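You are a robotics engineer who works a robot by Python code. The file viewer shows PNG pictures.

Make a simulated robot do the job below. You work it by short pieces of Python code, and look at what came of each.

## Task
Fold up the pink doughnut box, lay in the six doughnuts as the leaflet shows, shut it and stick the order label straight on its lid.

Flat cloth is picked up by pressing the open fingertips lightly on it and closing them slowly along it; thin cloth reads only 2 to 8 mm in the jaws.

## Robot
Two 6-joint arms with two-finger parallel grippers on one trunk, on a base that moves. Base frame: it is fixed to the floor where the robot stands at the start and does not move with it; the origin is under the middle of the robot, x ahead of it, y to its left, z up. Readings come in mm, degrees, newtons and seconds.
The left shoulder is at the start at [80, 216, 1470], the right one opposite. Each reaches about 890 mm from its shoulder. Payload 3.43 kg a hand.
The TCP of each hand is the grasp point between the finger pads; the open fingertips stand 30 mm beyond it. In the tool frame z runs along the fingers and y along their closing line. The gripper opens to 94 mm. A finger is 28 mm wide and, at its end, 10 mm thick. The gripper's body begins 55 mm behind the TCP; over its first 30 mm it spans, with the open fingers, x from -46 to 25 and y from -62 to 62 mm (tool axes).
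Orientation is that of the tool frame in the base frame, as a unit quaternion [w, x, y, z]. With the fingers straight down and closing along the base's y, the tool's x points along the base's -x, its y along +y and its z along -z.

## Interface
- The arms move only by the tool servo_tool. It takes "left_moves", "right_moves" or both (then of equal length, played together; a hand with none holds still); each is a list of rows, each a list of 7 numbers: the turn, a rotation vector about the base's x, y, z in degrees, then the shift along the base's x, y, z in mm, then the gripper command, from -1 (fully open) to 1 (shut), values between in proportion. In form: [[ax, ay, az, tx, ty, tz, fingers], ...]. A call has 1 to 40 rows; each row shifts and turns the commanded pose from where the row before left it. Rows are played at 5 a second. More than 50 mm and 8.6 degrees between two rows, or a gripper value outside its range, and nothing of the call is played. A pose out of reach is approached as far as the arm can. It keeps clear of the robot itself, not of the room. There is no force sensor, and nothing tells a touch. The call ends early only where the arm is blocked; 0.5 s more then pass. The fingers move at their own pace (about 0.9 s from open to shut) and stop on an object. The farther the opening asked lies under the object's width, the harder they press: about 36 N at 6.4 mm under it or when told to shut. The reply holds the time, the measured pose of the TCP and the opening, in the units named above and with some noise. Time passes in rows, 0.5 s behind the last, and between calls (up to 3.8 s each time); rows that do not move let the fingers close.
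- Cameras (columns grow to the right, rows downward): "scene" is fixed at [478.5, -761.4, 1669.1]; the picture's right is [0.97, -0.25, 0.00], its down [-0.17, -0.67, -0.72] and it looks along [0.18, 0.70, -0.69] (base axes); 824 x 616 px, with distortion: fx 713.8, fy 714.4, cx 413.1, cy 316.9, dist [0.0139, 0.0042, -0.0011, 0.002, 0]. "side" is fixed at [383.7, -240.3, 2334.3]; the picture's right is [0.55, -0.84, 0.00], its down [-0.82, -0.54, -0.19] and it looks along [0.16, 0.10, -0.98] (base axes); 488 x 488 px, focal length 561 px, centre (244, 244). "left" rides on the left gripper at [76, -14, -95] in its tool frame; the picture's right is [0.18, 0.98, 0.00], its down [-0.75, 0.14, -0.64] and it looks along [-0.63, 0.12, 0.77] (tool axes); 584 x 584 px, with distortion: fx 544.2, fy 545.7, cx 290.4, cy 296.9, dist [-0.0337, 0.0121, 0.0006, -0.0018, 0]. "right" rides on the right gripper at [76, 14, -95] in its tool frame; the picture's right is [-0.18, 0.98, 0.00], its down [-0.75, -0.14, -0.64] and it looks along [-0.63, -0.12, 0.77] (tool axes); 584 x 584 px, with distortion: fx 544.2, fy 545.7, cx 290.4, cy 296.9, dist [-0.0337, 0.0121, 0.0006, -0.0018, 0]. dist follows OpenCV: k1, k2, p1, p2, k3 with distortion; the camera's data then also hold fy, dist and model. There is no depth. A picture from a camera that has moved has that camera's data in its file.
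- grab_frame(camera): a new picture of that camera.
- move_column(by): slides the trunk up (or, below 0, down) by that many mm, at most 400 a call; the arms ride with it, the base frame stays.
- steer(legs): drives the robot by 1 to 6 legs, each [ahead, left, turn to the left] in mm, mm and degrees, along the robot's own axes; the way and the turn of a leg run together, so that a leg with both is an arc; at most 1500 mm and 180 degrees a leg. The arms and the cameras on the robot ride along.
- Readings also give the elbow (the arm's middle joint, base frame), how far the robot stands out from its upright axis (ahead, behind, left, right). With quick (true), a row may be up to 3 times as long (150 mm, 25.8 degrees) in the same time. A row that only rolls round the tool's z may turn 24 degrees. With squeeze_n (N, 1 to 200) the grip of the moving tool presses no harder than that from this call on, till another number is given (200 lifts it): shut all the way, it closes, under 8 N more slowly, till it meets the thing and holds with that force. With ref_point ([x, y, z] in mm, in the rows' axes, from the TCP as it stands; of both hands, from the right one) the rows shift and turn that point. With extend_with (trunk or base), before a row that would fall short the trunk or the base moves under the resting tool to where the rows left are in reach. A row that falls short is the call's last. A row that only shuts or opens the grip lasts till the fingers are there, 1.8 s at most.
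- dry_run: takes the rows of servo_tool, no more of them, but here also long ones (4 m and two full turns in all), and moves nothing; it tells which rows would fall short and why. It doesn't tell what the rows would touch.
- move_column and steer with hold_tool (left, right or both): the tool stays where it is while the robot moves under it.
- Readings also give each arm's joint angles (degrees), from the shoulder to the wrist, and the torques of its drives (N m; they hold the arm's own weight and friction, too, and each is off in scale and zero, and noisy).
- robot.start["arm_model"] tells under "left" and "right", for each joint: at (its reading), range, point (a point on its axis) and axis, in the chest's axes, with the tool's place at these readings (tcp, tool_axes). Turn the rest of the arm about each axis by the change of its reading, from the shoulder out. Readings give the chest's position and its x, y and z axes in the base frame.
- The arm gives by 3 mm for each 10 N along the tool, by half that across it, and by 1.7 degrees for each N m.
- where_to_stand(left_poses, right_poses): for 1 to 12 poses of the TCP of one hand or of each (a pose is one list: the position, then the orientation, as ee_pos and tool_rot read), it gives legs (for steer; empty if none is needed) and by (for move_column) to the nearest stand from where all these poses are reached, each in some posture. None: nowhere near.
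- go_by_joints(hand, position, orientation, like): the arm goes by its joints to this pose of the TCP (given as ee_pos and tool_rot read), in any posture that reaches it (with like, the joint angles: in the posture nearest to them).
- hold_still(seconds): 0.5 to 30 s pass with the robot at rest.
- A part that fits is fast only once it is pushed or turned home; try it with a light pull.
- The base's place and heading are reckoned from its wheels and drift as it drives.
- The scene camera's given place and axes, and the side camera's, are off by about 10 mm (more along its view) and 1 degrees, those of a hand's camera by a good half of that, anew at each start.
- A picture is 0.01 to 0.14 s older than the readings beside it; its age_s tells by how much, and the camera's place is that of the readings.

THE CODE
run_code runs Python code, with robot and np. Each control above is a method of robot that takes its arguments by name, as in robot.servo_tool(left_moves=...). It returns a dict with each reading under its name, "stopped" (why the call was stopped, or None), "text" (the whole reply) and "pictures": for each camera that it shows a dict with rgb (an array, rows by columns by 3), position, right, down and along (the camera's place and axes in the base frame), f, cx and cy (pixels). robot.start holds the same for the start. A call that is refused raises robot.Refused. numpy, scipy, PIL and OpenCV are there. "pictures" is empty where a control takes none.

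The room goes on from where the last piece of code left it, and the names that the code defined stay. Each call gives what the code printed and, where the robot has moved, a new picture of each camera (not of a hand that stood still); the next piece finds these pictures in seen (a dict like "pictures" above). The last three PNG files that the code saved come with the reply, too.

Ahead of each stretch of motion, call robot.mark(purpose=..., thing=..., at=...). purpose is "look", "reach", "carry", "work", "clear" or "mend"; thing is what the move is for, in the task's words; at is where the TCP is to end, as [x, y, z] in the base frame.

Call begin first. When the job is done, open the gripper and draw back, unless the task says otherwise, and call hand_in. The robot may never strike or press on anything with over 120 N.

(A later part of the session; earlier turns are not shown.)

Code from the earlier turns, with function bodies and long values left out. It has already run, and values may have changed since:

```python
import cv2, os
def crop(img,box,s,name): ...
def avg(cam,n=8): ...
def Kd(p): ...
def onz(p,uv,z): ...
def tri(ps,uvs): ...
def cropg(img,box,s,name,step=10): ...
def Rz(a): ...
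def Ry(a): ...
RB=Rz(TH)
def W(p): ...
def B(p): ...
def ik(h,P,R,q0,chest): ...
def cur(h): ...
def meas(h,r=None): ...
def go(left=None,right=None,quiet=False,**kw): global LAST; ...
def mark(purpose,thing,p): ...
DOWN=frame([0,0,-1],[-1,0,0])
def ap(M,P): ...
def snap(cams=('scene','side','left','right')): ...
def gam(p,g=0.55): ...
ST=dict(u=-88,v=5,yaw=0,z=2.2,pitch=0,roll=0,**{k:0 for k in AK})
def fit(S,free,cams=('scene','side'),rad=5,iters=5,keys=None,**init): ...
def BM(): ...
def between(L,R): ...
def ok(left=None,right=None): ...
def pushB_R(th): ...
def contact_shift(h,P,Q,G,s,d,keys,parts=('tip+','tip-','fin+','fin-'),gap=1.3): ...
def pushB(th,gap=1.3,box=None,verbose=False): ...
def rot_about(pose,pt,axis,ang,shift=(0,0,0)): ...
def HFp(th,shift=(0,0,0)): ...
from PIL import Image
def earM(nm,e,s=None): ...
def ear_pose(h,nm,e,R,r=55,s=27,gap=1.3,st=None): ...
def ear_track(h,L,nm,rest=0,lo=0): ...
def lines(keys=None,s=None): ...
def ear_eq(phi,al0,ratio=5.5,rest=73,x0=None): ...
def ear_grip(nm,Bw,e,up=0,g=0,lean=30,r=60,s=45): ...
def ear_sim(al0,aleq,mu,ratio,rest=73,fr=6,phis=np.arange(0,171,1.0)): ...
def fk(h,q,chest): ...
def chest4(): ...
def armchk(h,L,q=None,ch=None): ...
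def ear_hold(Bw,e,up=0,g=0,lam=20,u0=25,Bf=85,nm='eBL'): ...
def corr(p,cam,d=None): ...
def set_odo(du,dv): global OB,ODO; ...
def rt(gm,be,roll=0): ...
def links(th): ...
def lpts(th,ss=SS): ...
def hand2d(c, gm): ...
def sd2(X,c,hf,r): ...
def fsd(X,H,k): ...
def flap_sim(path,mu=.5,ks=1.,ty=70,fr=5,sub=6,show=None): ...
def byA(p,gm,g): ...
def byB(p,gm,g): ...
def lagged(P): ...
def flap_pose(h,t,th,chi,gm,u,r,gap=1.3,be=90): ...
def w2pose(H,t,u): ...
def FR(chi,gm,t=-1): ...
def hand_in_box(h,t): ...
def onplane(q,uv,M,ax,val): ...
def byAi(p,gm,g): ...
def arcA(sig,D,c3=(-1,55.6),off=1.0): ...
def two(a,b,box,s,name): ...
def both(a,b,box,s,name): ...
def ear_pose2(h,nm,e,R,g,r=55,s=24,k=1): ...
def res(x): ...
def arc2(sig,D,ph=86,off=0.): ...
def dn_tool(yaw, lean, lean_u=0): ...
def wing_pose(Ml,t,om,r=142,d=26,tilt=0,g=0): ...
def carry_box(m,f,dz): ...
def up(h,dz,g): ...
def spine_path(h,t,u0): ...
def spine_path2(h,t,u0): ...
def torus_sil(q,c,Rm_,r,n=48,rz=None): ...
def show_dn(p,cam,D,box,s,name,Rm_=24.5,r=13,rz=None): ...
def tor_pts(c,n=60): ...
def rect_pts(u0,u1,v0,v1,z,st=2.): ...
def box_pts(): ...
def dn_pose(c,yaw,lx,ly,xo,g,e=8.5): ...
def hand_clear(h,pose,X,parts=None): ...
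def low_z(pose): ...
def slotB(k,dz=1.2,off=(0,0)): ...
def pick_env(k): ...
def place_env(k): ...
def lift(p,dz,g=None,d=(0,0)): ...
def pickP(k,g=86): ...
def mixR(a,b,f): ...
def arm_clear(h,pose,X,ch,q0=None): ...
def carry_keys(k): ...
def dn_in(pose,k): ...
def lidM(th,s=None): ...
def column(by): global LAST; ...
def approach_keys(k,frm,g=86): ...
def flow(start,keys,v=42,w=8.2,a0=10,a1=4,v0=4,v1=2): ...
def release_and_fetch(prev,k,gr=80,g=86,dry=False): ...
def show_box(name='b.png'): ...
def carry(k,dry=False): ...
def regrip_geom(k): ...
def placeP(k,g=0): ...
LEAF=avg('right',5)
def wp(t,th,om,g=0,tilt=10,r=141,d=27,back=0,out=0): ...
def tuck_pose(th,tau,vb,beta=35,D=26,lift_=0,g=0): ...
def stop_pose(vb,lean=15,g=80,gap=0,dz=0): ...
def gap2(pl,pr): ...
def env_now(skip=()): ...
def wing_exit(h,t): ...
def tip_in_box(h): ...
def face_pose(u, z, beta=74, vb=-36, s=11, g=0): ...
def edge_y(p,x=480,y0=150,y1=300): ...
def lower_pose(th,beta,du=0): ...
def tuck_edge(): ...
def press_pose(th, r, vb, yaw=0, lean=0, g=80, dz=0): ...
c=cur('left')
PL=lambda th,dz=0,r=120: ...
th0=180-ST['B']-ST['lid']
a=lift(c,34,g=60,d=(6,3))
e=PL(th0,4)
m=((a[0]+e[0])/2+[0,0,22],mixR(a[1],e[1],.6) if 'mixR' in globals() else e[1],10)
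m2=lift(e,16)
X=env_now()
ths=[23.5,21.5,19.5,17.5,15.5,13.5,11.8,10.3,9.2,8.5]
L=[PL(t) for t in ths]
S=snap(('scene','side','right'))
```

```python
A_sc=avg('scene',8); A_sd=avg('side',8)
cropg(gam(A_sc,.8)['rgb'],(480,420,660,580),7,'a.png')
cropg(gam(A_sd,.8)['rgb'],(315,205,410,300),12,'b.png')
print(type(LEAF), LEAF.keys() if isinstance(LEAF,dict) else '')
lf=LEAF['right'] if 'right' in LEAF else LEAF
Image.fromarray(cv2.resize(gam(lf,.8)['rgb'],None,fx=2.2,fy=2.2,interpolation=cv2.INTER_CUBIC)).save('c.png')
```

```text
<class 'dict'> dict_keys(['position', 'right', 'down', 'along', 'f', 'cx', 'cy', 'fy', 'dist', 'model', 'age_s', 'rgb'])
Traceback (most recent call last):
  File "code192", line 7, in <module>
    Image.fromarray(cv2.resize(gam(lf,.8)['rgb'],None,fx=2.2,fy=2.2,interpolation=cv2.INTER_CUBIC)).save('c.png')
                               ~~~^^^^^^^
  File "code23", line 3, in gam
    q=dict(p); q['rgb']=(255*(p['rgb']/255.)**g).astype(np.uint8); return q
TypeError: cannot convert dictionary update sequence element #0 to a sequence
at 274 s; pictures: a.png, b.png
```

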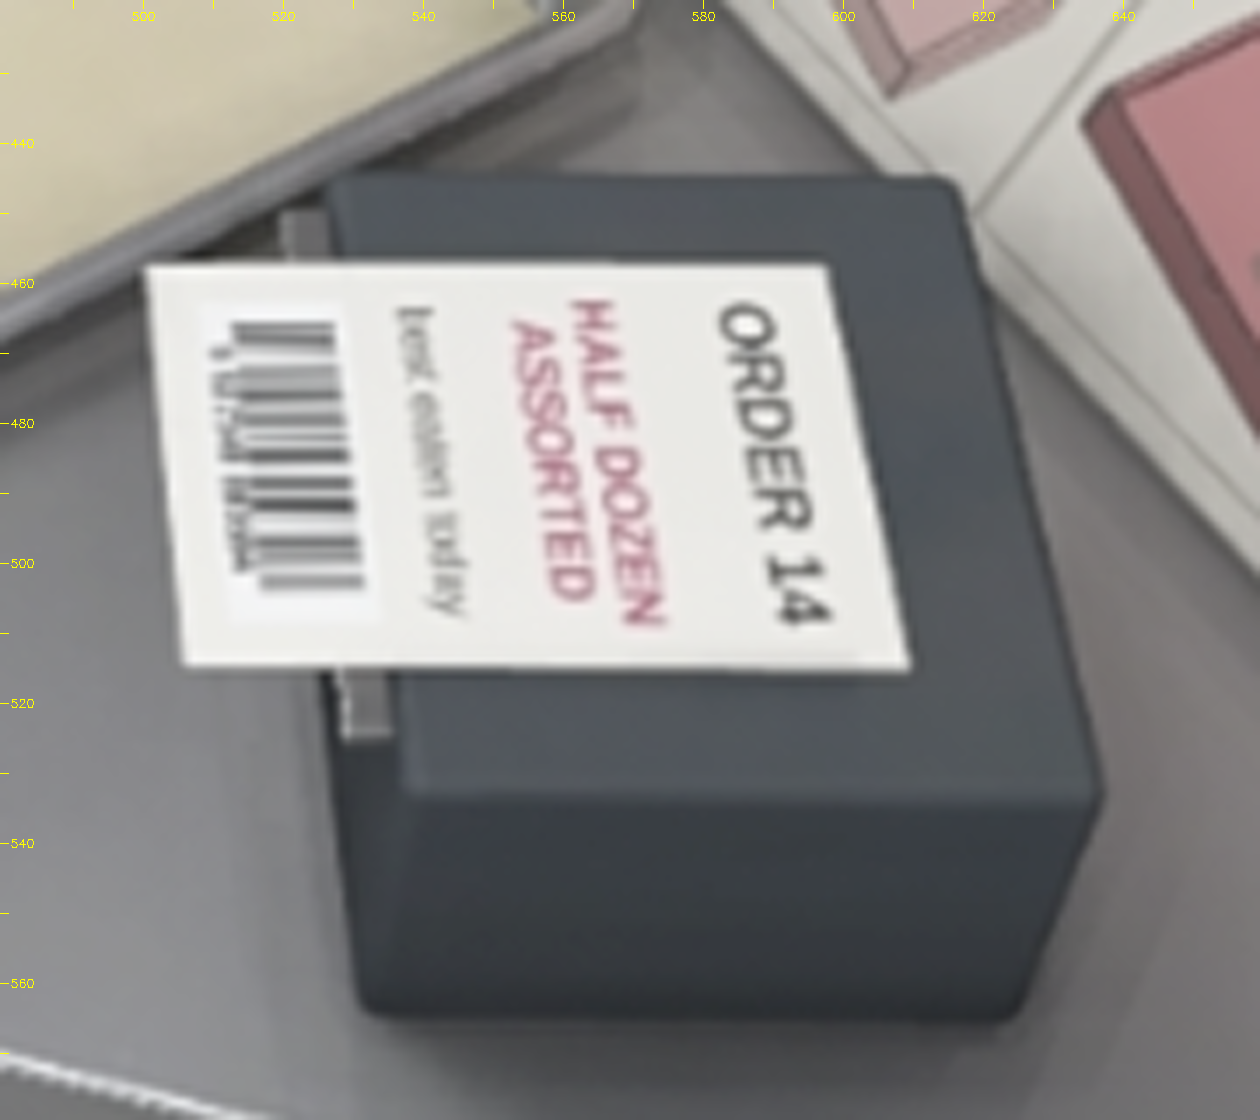

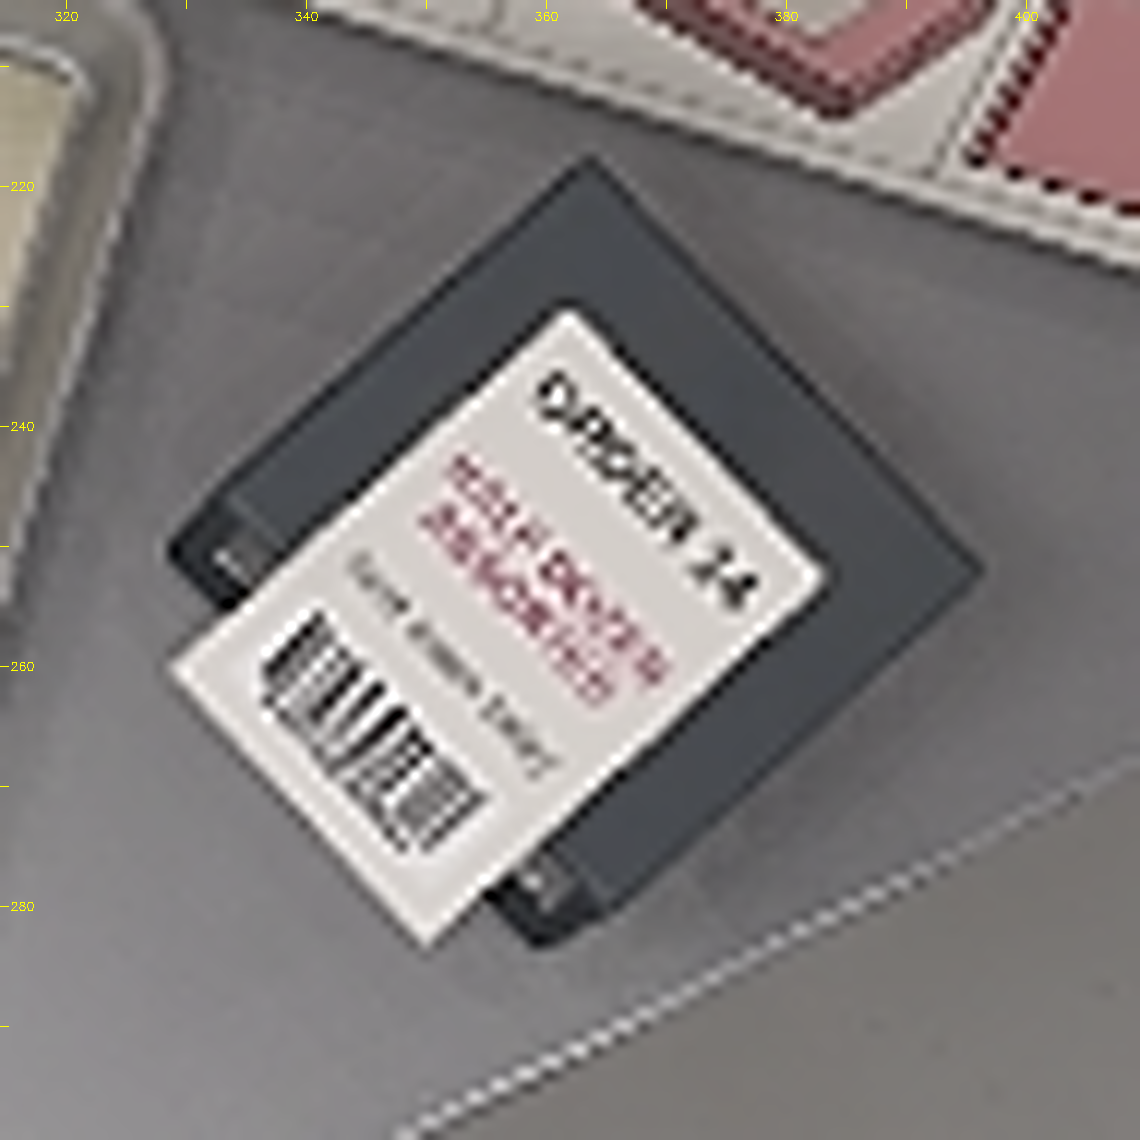

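```python
Image.fromarray(cv2.resize(gam(LEAF,.8)['rgb'],None,fx=2.2,fy=2.2,interpolation=cv2.INTER_CUBIC)).save('c.png')
# rectify the leaflet's last row from the scene camera
qs=corr(A_sc,'scene'); qd=corr(A_sd,'side')
def subcorners(p,pts,thr=None):
    # fit 4 straight edges of a bright quad near pts, return their crossings
    g=cv2.cvtColor(p['rgb'],cv2.COLOR_RGB2GRAY).astype(float); from scipy.ndimage import map_coordinates
    pts=np.array(pts,float); Ls=[]
    for i in range(4):
        a,b=pts[i],pts[(i+1)%4]; d=(b-a)/np.linalg.norm(b-a); n=np.array([-d[1],d[0]]); E=[]
        for t in np.linspace(.08,.92,40):
            o=a+(b-a)*t; s=np.arange(-2.2,2.21,.1); pr=map_coordinates(g,[(o[1]+s*n[1]),(o[0]+s*n[0])],order=3); gr=np.abs(np.gradient(pr)); w=np.maximum(gr-.5*gr.max(),0); E.append(o+n*(s*w).sum()/w.sum())
        E=np.array(E); vx,vy,x0,y0=cv2.fitLine(E.astype(np.float32),cv2.DIST_HUBER,0,.01,.01).ravel(); Ls.append(np.cross([x0,y0,1],[x0+vx,y0+vy,1]))
    C=[np.cross(Ls[i-1],Ls[i]) for i in range(4)]; return np.array([c[:2]/c[2] for c in C])
cs=subcorners(A_sc,[(500,457),(505.5,514),(609.2,515),(597.3,457)]); cd=subcorners(A_sd,[(328.4,260),(350,283.3),(383.3,252.5),(361.8,230)])
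print(cs,cd)
LC=[]
for a,b in zip(cs,cd):
    X,e=tri([qs,qd],[a,b]); LC.append(B(X)); print(B(X),np.round(e,1))
LC=np.array(LC); print([np.linalg.norm(LC[i]-LC[i-1]).round(1) for i in range(4)])
for nm,a,b in[('pr_far_left',(615.5,445.5),(363.5,217.5)),('pr_far_right',(637,533),(396.3,252)),('pr_near_left',(526,445),(333,245.3)),('pr_near_right',(537.5,533),(366,280.3)),('bar_left',(519.5,449.5),(332.5,251)),('bar_right',(528.5,525),(360.5,280))]:
    X,e=tri([qs,qd],[np.array(a),np.array(b)]); print(nm,B(X),np.round(e,1))
print('foot',B(onz(qs,[(531,564),(625,565)],880)), B(onz(qd,[(328.3,250),(359.5,283.5)],880)))
```

```text
[[500.2 457.1]
 [505.8 514.5]
 [609.6 515.1]
 [597.4 457.4]] [[328.6 260.3]
 [350.  283.3]
 [383.4 252.7]
 [362.  230.1]]
[  54.  -508.4   75.1] [0.2 0.2]
[  15.5 -574.3   75.2] [0.3 0.3]
[ 114.1 -632.    75.8] [0.1 0.1]
[ 152.7 -566.    75.5] [0.1 0.1]
[np.float64(114.3), np.float64(76.3), np.float64(114.2), np.float64(76.4)]
pr_far_left [ 186.2 -561.3   70.7] [0.2 0.2]
pr_far_right [ 126.4 -662.4   73.4] [0.2 0.2]
pr_near_left [  93.3 -508.    72.2] [0.8 0.8]
pr_near_right [  34.1 -609.5   73.6] [0.8 0.8]
bar_left [  79.5 -511.1   75.7] [0.5 0.5]
bar_right [  31.  -596.7   73.4] [0.4 0.4]
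foot [[  35.2 -607.7    0. ]
 [ 128.4 -662.3    0. ]] [[  95.  -507.4    0. ]
 [  35.6 -608.9    0. ]]
at 274 s; pictures: c.png
```

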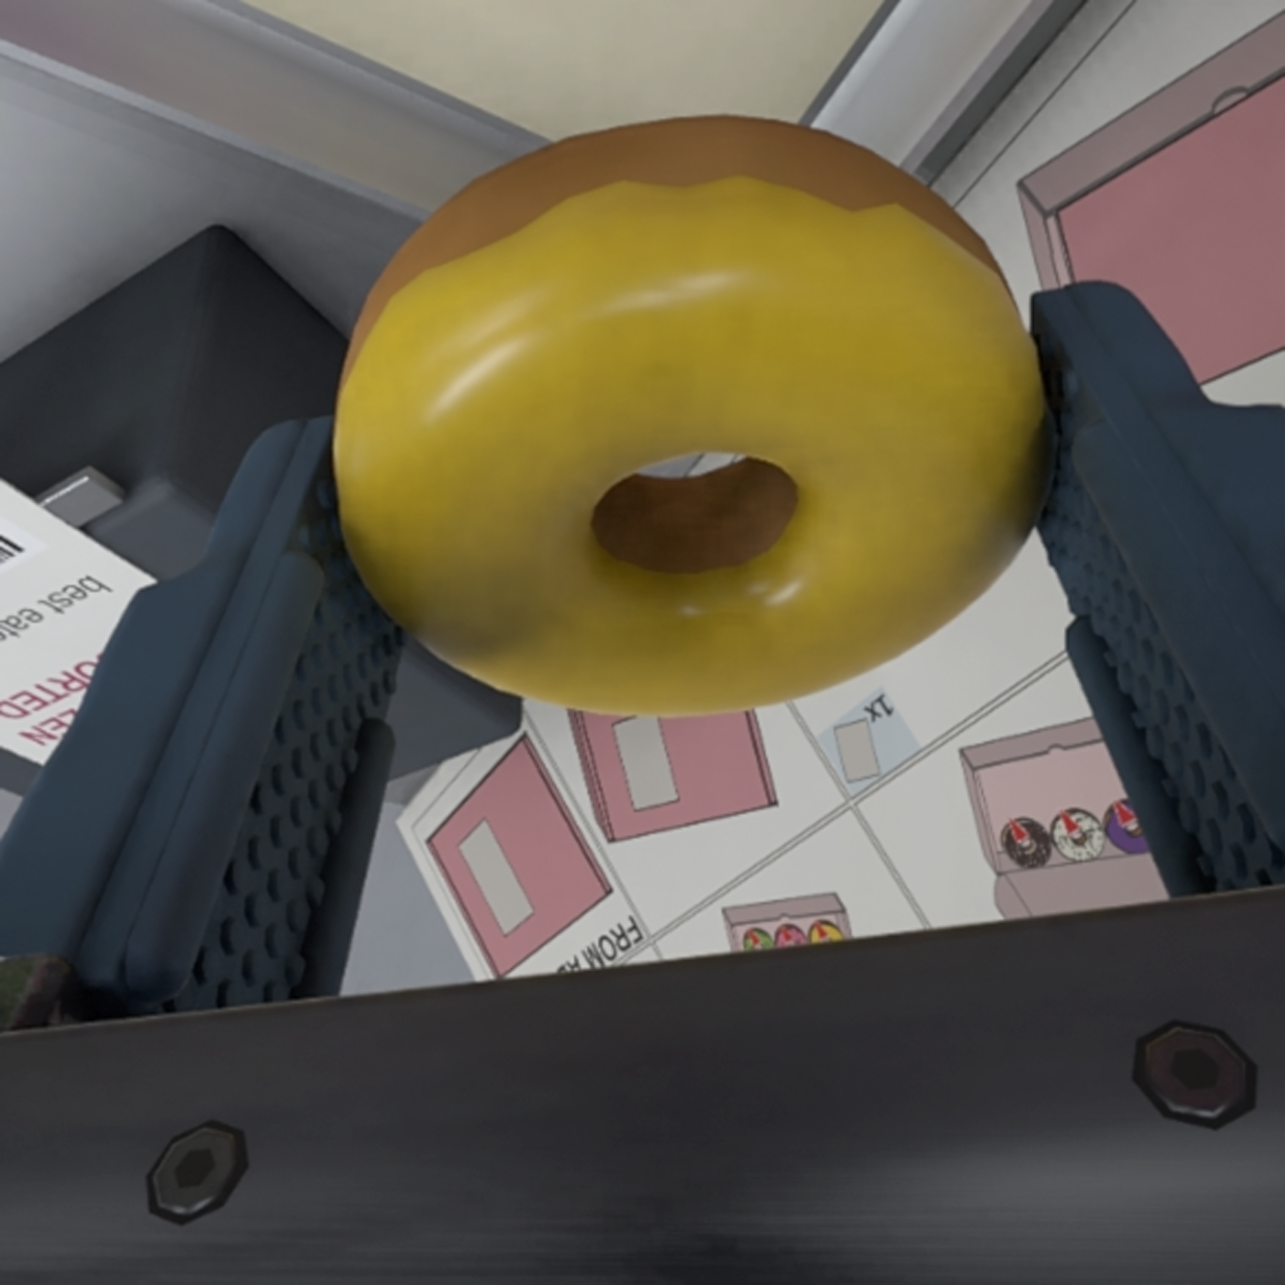

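```python
def und(p,uv):
    K,d=Kd(p); return cv2.undistortPoints(np.array(uv,float).reshape(-1,1,2),K,d).reshape(-1,2)
bx=np.array([(526,733),(428,841),(498,978),(612,890)])/2.2-.27; lb=np.array([(486,817),(459,845),(503,938),(533,910)])/2.2-.27
lb2=subcorners(LEAF,lb)
dst=np.array([(-90,136),(-90,-136),(90,-136),(90,136)],np.float32)
H_=cv2.getPerspectiveTransform(und(LEAF,bx).astype(np.float32),dst)
for l in(lb,lb2):
    o=cv2.perspectiveTransform(und(LEAF,l).reshape(-1,1,2),H_).reshape(-1,2); print(o,o.mean(0))
# scene, rectified
cropg(gam(A_sc,.8)['rgb'],(570,360,800,590),5,'a.png')
src=np.array([(715.5,474.5),(683.5,509.5),(745.5,571),(777,531)],np.float32)
Hs=cv2.getPerspectiveTransform(src,np.array([(600,500),(600,770),(1008,770),(1008,500)],np.float32)+np.float32([300,100]))
Image.fromarray(cv2.warpPerspective(gam(A_sc,.8)['rgb'],Hs,(1400,1000),flags=cv2.INTER_CUBIC)).save('b.png')
```

```text
[[-58.   -1.3]
 [-58.1 -78. ]
 [ 57.7 -85.9]
 [ 55.   -4.9]] [ -0.9 -42.5]
[[-57.1  -6.4]
 [-57.5 -79.3]
 [ 55.8 -79.4]
 [ 55.7  -6.3]] [ -0.8 -42.8]
at 274 s; pictures: a.png, b.png
```

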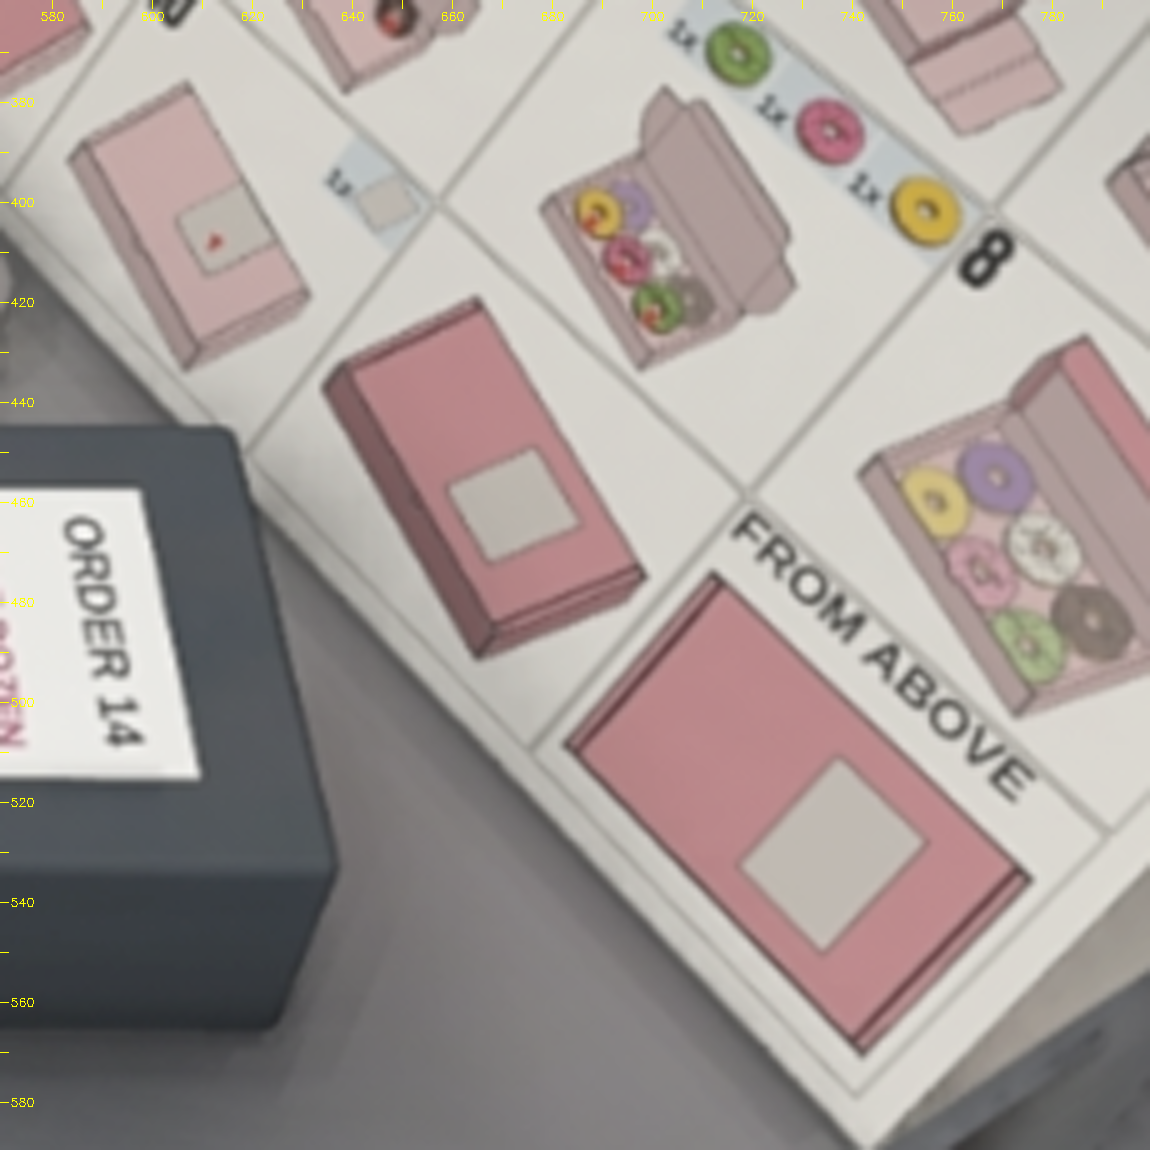

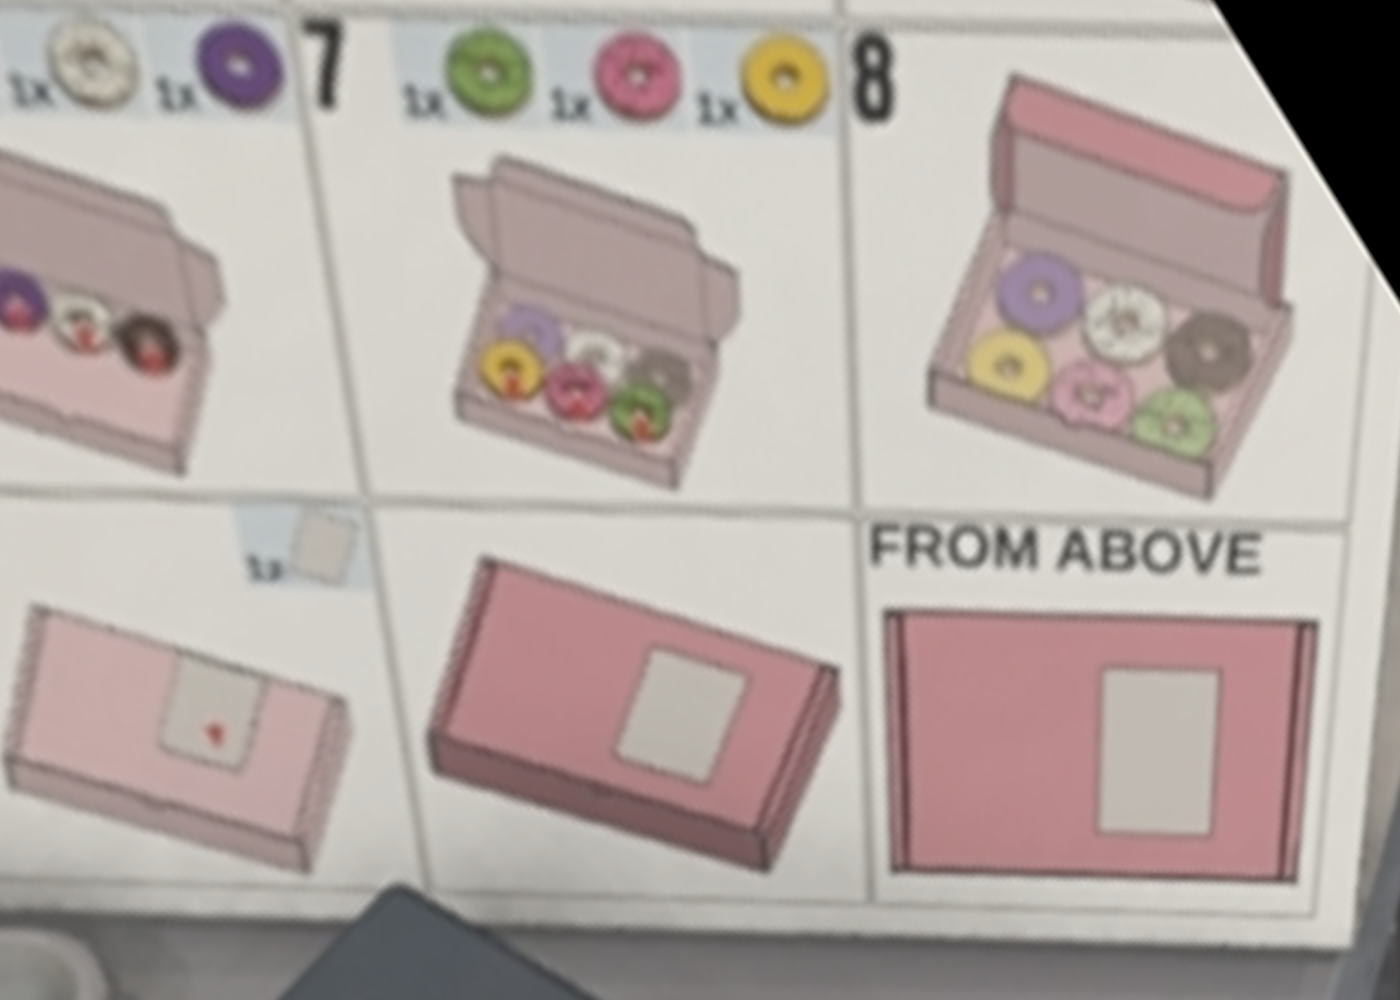

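```python
bx=np.array([(714,573),(565,745),(862,1056),(1032,879)])/5+[570,360]-.5; lb=np.array([(840,756),(739,866),(823,956),(929,842)])/5+[570,360]-.5
H_=cv2.getPerspectiveTransform(und(A_sc,bx).astype(np.float32),np.array([(90,136),(-90,136),(-90,-136),(90,-136)],np.float32))
o=cv2.perspectiveTransform(und(A_sc,lb).reshape(-1,1,2),H_).reshape(-1,2); print(o,o.mean(0))
print([(j['range']) for j in robot.start['arm_model']['right']['joints']] if 'joints' in robot.start['arm_model']['right'] else robot.start['arm_model']['right'])
LN=(LC[0]+LC[1])/2; LF=(LC[2]+LC[3])/2; ld=(LF-LN); ld[2]=0; ld/=np.linalg.norm(ld); lyaw=np.degrees(np.arctan2(ld[1],ld[0])); print(LN,ld,lyaw)
def hor(yaw,al,side=-1):
    # fingers along yaw, dipped by al; camera to the right (side -1) or left (+1)
    z=np.array([1.,0,0]); x=np.array([0,side*1.,0]); return Rz(yaw)@Ry(al)@np.c_[x,np.cross(z,x),z]
ch=chest4()
for side in(-1,1):
  for al in(10,15,22):
    R1=hor(lyaw,al,side); P1=LN+17*ld-30*R1[:,2]
    R2=hor(ST['yaw'],al,side); P2=ap(BM(),[57,-41,56])-(97+30)*R2[:,2]
    for q0 in([-50,25,0,40,0,30,90*side],[-50,25,0,40,0,30,-90*side]):
        q,e,m=ik('right',W(P1),RB@R1,q0,ch); q2,e2,m2=ik('right',W(P2),RB@R2,q,ch)
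        print(side,al,q.round(0),round(e,1),round(m),'|',q2.round(0),round(e2,1),round(m2))
```

```text
[[ 56.9  -2.9]
 [-56.9  -2.6]
 [-58.7 -78.3]
 [ 57.4 -77.9]] [ -0.3 -40.4]
{'at': [9.08, 8.68, 0.0, 103.96, -0.01, -112.63, -9.07], 'range': [[-107.0, 107.0], [-66.0, 124.0], [0.0, 0.0], [2.0, 147.0], [-164.0, 164.0], [-115.0, 115.0], [-172.0, 172.0]], 'point': [[79.7, -215.6, 102.1], [79.7, -215.6, 0.2], [95.9, -218.2, -107.3], [169.9, -230.0, -352.5], [276.6, -247.0, -347.5], [473.4, -278.5, -264.3], [473.4, -278.5, -334.3]], 'axis': [[0.0002, 0.0, -1.0], [-0.1577, -0.9875, 0.0], [0.0, 0.0, 0.0], [-0.1577, -0.9875, 0.0], [0.9113, -0.1456, 0.3851], [-0.1578, -0.9875, 0.0001], [0.0003, -0.0001, -1.0]], 'slides': [False, False, False, False, False, False, False], 'tcp': [473.4, -278.5, -469.3], 'tool_axes': [[-1.0, 0.0001, -0.0003], [0.0001, 1.0, -0.0001], [0.0003, -0.0001, -1.0]]}
[  34.8 -541.3   75.2] [ 0.9 -0.5  0. ] -30.29924226300593
-1 10 [ 29.  18.   0.  49.   5.  13. -95.] 0.0 47 | [-35.  -8.   0.  81. -97. -34.  15.] 0.0 58
-1 10 [ 29.  18.   0.  49.   5.  13. -95.] 0.0 47 | [-35.  -8.   0.  81. -97. -34.  15.] 0.0 58
-1 15 [  29.   17.    0.   55.   21.    3. -111.] 0.0 53 | [ -34.   -9.    0.   88.  100.   33. -182.] 0.0 -10
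-1 15 [  29.   17.    0.   55.   21.    3. -111.] 0.0 53 | [ -34.   -9.    0.   88.  100.   33. -182.] 0.0 -10
-1 22 [ 29.  17.   0.  61.  -7.  -9. -83.] 0.0 59 | [-33.  -9.   0.  95. -58. -36. -24.] 0.0 52
-1 22 [  29.   17.    0.   61. -547.    9.  457.] 0.0 -383 | [ -33.   -9.    0.   95. -598.   36.  516.] 0.0 -434
1 10 [29. 18.  0. 49.  5. 13. 85.] 0.0 47 | [-35.  -8.   0.  81.  83.  34.  15.] 0.0 58
1 10 [  29.   18.    0.   49.    5.   13. -275.] 0.0 -103 | [ -35.   -8.    0.   81.   83.   34. -345.] 0.0 -173
1 15 [29. 17.  0. 55. 21.  3. 69.] 0.0 53 | [-34.  -9.   0.  88. -80. -33. 178.] 0.0 -6
1 15 [  29.   17.    0.   55.   21.    3. -291.] 0.0 -119 | [ -34.   -9.    0.   88.  100.   33. -362.] 0.0 -190
1 22 [29. 17.  0. 61. -7. -9. 97.] 0.0 59 | [-33.  -9.   0.  95. -58. -36. 156.] 0.0 16
1 22 [  29.   17.    0.   61. -547.    9.  277.] 0.0 -383 | [ -33.   -9.    0.   95. -598.   36.  336.] 0.0 -434
at 274 s; pictures: none, as the robot has not moved
```

```python
PSI=-13
def lab_R(yaw,al,psi=PSI):
    R=hor(yaw,al,-1); return R@Ry(-psi)   # turn about the closing axis
def lab_grasp(al=10,depth=14,back=0,dz=0,g=26):
    R=lab_R(lyaw,al); ax=hor(lyaw,al,-1)[:,2]
    tip=LN+[0,0,-.1]+depth*ld; tip[2]=LN[2]-.1-depth/2*np.tan(np.radians(al))+dz
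    return (tip-back*ld-30*R[:,2],R,g)
G=lab_grasp(); print(G[0],G[1][:,2],np.degrees(np.arctan2(G[1][1,2],G[1][0,2])),G[1][:,1])
c=cur('right'); PRE=lab_grasp(back=40,dz=4)
r1=lift(c,6); r2=lift(c,11,d=(-4,0)); r3=lift(c,22,d=(-16,-4))
via=(np.array([-175,-200,150.]),mixR(c[1],PRE[1],.35),10); via2=(PRE[0]-55*ld+[0,15,35],mixR(c[1],PRE[1],.88),26)
R_=[r1,r2]+flow(r2,[r3,via,via2,PRE],v=44,v0=8,a0=9,a1=4)
A=armchk('right',R_); print(len(R_)); print(A.round(0))
# things around: tray rim, table, printer, label
def boxpts(c0,c1,c3,z0,z1,n=24):
    a=np.linspace(0,1,n); P=np.array([c0+(c1-c0)*s+(c3-c0)*t for s in a for t in a]); return np.concatenate([np.c_[P,np.full(len(P),z)] for z in np.linspace(z0,z1,max(1,int((z1-z0)/6)+1))])
TRAY=boxpts(np.array([-135,-250.]),np.array([209,-250.]),np.array([-135,-481.]),22,22,60)
PRN=boxpts(np.array([93.3,-507.]),np.array([187,-561.]),np.array([34,-609.5]),0,73)
BAR=boxpts(np.array([79.5,-511.]),np.array([88,-516.]),np.array([30,-596.]),70,75)
TBL=boxpts(np.array([-155,290.]),np.array([200,290.]),np.array([-155,-700.]),0,0,100)
OBS=np.concatenate([TRAY,PRN,BAR,TBL]); X=env_now()
print([round(float(hand_clear('right',p,OBS))) for p in R_+[G]]); print([round(float(hand_clear('right',p,X))) for p in R_])
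L=[cur('left')]*3+[PL(t) for t in (7.5,6,4.3,2.6,1,-.5,-1.8,-2.8,-3.5)]
between(L,R_); print(ok(left=L,right=R_))
```

```text
[  25.4 -528.    78.9] [ 0.7 -0.7 -0.2] -43.49282410009031 [-0.1  0.1 -1. ]
22
[[  23.  234.    0.  -26.    5.   97.   -5.  -92.   24.]
 [  22.  233.    0.  -26.    5.   99.   -5.  -93.   24.]
 [  20.  232.    0.  -26.    4.  102.   -5.  -95.   24.]
 [  18.  230.    0.  -27.    2.  105.   -8.  -97.   23.]
 [  15.  229.    0.  -27.    1.  109.  -12. -100.   19.]
 [  13.  229.    0.  -26.   -2.  114.  -18. -102.   13.]
 [  14.  230.    0.  -24.   -5.  118.  -24. -101.    6.]
 [  18.  231.    0.  -21.   -8.  120.  -30.  -97.   -1.]
 [  25.  230.    0.  -17.  -11.  120.  -34.  -90.   -8.]
 [  29.  227.    0.  -11.  -12.  118.  -38.  -82.  -14.]
 [  32.  223.    0.   -5.  -12.  115.  -40.  -73.  -19.]
 [  37.  220.    0.    1.  -11.  110.  -43.  -64.  -23.]
 [  42.  222.    0.    6.   -9.  105.  -45.  -55.  -25.]
 [  47.  228.    0.   10.   -7.  100.  -49.  -47.  -26.]
 [  53.  237.    0.   13.   -4.   94.  -53.  -40.  -25.]
 [  59.  248.    0.   16.   -1.   88.  -60.  -33.  -21.]
 [  66.  262.    0.   18.    2.   81.  -69.  -28.  -14.]
 [  70.  275.    0.   19.    4.   75.  -80.  -25.   -5.]
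 [  67.  288.    0.   20.    7.   69.  -91.  -24.    6.]
 [  63.  299.    0.   21.    9.   65. -100.  -23.   14.]
 [  57.  307.    0.   21.   10.   61. -107.  -23.   21.]
 [  53.  312.    0.   21.   11.   59. -111.  -23.   24.]]
[50, 55, 63, 74, 88, 102, 114, 113, 99, 93, 87, 83, 79, 75, 70, 64, 54, 43, 33, 25, 20, 18, 13]
[-1, 3, 12, 20, 30, 43, 54, 73, 100, 111, 123, 141, 154, 99, 99, 99, 99, 99, 99, 99, 99, 99]
between hands (32, 0)
True
at 274 s; pictures: scene, side
```

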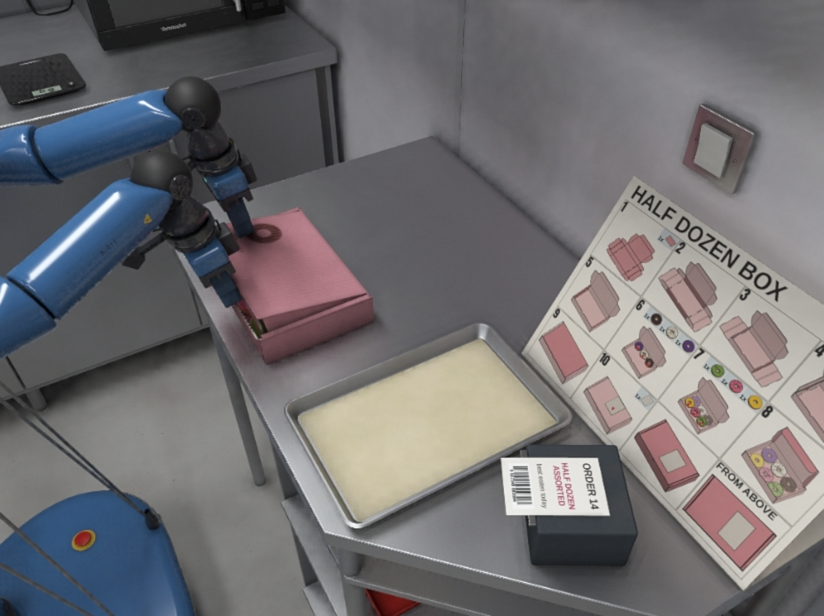

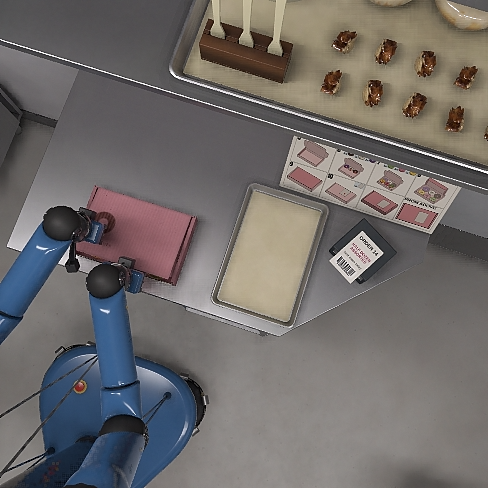

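```python
R_=[r1,r2,lift(c,17,d=(-11,-2)),lift(c,23,d=(-19,-5)),lift(c,27,d=(-24,-8))]
L=[cur('left')]*3+[PL(t) for t in (7.5,6,4.3,2.6,1,-.5,-1.8,-2.8,-3.5)]
mark('work','lid, pressed home',L[-1][0]); go(left=L,right=R_)
p,R,g=meas('left'); print('left tip z',(p+R@np.array([14,0,30.]))[2],(p+R@np.array([-14,0,30.]))[2])
S=snap(('scene','side','right')); fit(S,'u v yaw lid',keys=['lid','sR','base'],rad=6,lid=88.5,tuck=90); tuck_edge()
crop(gam(S['scene'])['rgb'],(170,200,400,380),5,'a.png'); Image.fromarray(gam(S['right'])['rgb']).resize((1000,1000)).save('b.png')
```

```text
left at [-64.1  61.3  83.5] err [ 1.  -1.6  4.3] rot err [ 0.  -0.2  0.2] g 0.1 q [-18.5, 15.7, 0.0, 84.4, -2.8, -92.4, 19.1] tq [-0.82, 8.95, -0.98, 2.07, 0.35, 0.23, -0.12]
right at [-154.5  -64.7  102.5] err [-0.1  0.6 -0.4] rot err [-0.1 -0.   0. ] g 0.0 q [-26.4, 1.7, 0.0, 105.2, -5.3, -96.1, 24.6] tq [-0.45, 8.66, -0.52, 6.22, 0.04, 0.21, 0.04]
t 277.1 chest [-67.5, 10.0, 1486.0] stopped None
left tip z 51.80623324926098 55.81048385081307
fit [-22.9, -19.8, 2.6, 93.4] sd [0.1, 0.3, 0.1, 48.0] n 156 med 0.19
{'u': -22.9, 'v': -19.8, 'yaw': 2.6, 'lid': 93.4}
crease [-86.9  -0.   38.6] edge [-82.6  -0.   -9.2]
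at 277 s; pictures: scene, right, left, side, a.png, b.png
```

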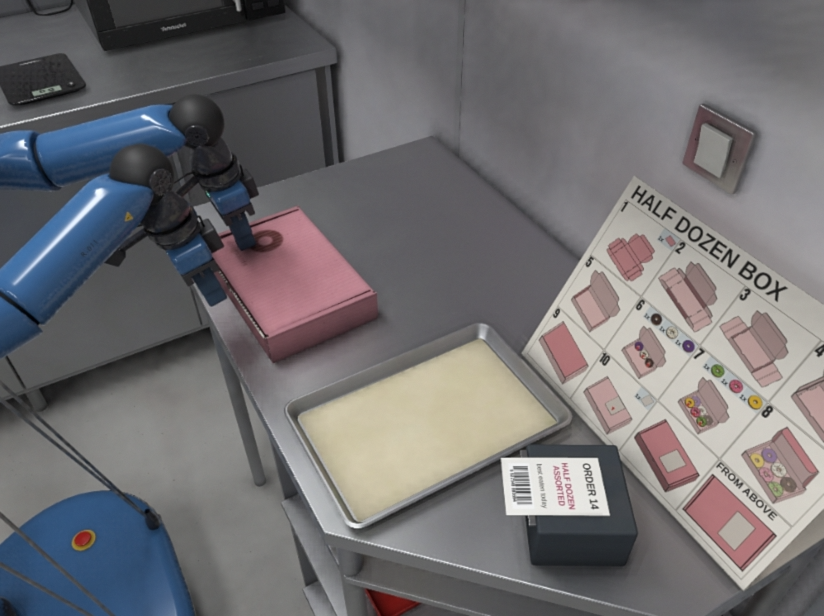

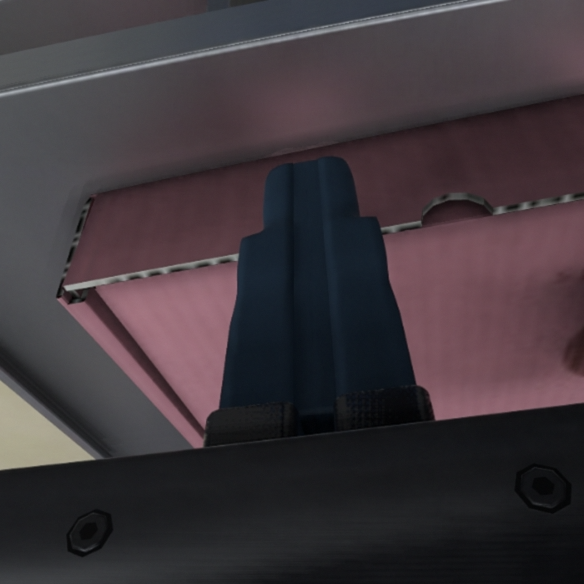

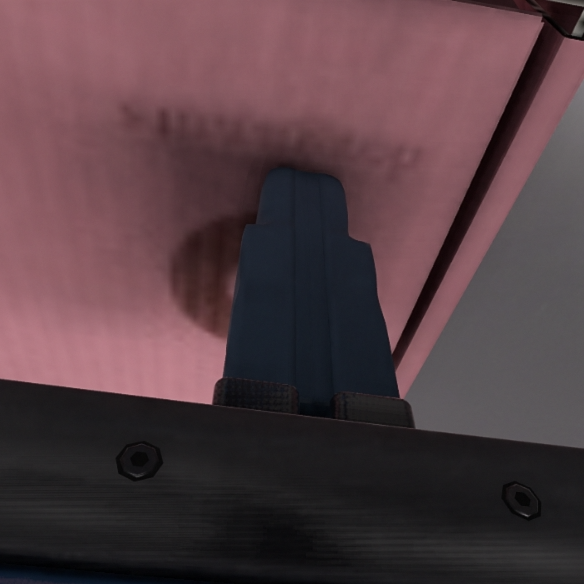

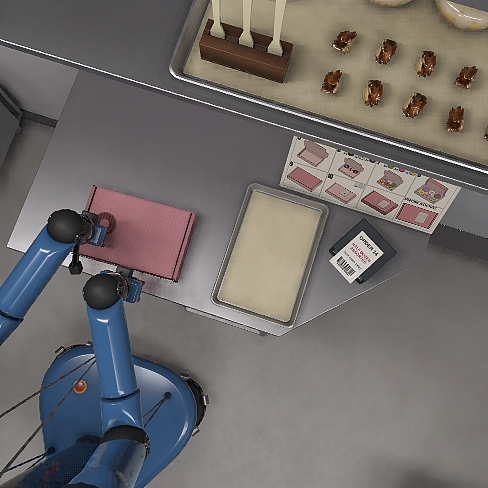

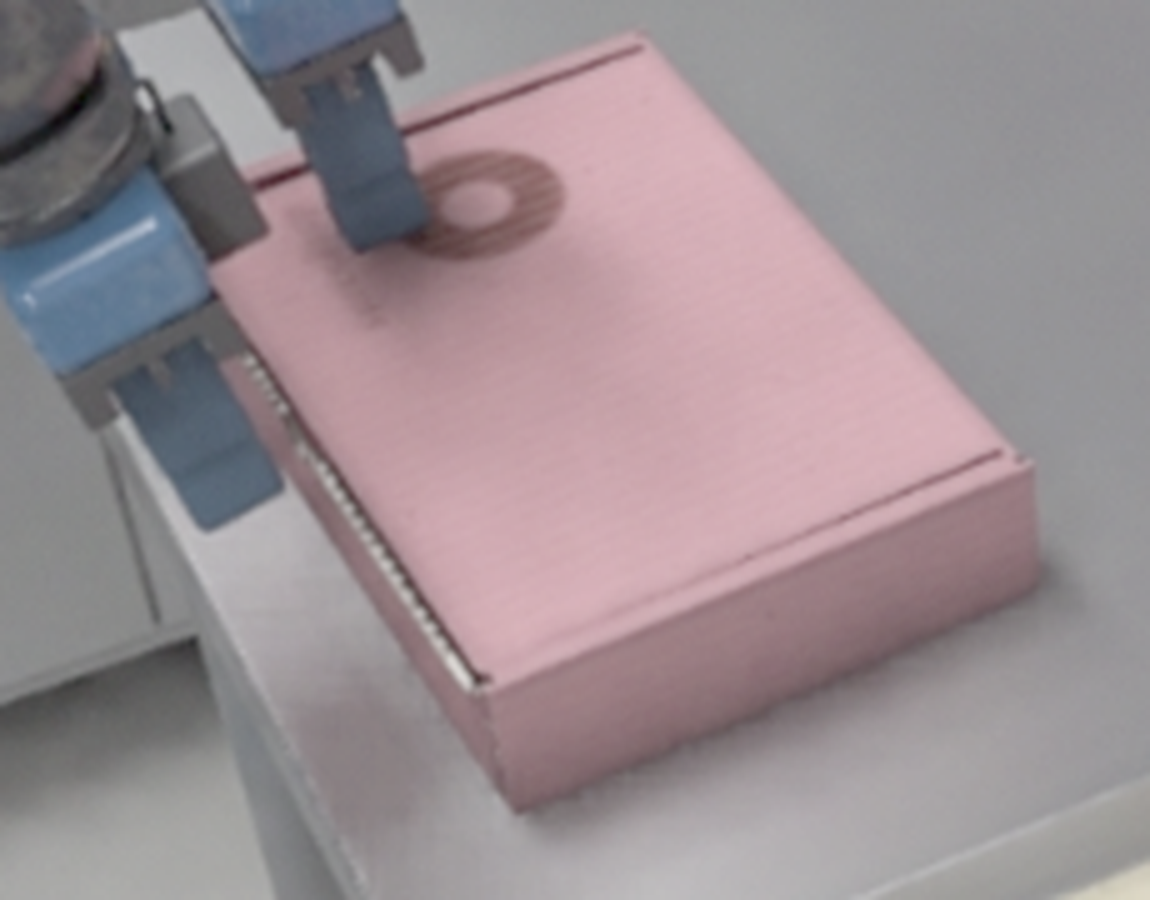

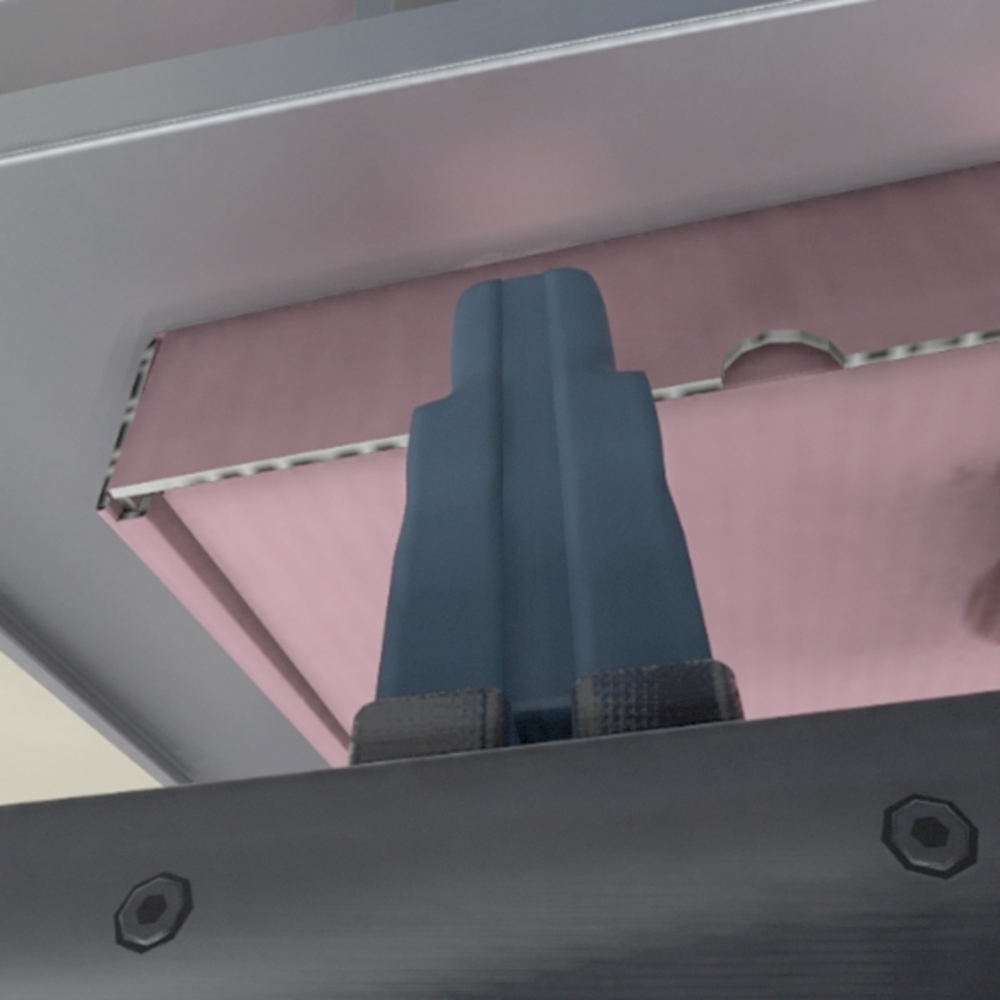

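```python
fit(S,'u v yaw',keys=['sR','base','pR','pL','B'],rad=4,lid=89.5,tuck=90,F=88)
c=cur('right'); cl=cur('left')
def lpress(u,v,dz=0,lean=18,yaw=0,g=0,z0=55.6):
    R=BM()[:3,:3]@Rz(yaw)@Ry(-lean)@DOWN; cpt=ap(BM(),[u,v,z0+dz])
    return (cpt-(14 if lean>0 else 0)*R[:,0]-30*R[:,2],R,g)
HOV=lpress(40,28,55)
via=(np.array([-178,-205,145.]),mixR(c[1],PRE[1],.35),10); via2=(PRE[0]-55*ld+[0,15,35],mixR(c[1],PRE[1],.88),26)
R_=flow(c,[via,via2,PRE],v=44,a0=9,a1=4)
L=[lift(cl,5),lift(cl,11)]+flow(lift(cl,11),[lift(cl,40,d=(8,-4)),HOV],v=18,v0=7,a0=4,a1=2)
X=env_now(); print(len(R_),len(L),[round(float(hand_clear('right',p,np.r_[OBS,X]))) for p in R_]); between(L,R_); print(armchk('right',R_).min(0).round(0),armchk('left',L)[-1].round(0))
if ok(left=L,right=R_):
    mark('reach','order label',PRE[0]); go(left=L,right=R_)
    S=snap(); crop(gam(S['scene'])['rgb'],(170,200,400,380),5,'a.png'); Image.fromarray(gam(S['right'])['rgb']).resize((1168,1168)).save('b.png')
```

```text
fit [-22.6, -19.5, 2.6] sd [0.1, 0.4, 0.1] n 134 med 0.17
{'u': -22.6, 'v': -19.5, 'yaw': 2.6}
20 14 [37, 44, 55, 67, 77, 90, 95, 90, 84, 80, 77, 73, 69, 64, 54, 43, 33, 25, 20, 18]
between hands (49, 0)
[  14.  220.    0.  -26.  -13.   60. -111. -101.  -25.] [ 28. 300.   0. -22.  28.  75.  -7. -87.  24.]
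left at [ 19.2   9.3 142.8] err [-1.  -1.2 -0.7] rot err [-0.1  0.3 -0.1] g 0.1 q [-22.5, 27.5, 0.0, 75.7, -7.3, -87.1, 24.3] tq [-0.2, 18.0, -0.96, 6.49, -0.26, 0.31, -0.08]
right at [  -9.4 -508.2   83.4] err [-0.3 -0.4  0.5] rot err [ 0.4  0.1 -0.3] g 25.6 q [21.2, 10.7, 0.0, 60.4, -108.9, -23.5, 22.6] tq [-1.3, 11.84, -0.35, 6.17, -0.34, -0.41, 0.1]
t 282.1 chest [-65.6, 9.6, 1486.3] stopped None
at 282 s; pictures: scene, right, left, side, a.png, b.png
```

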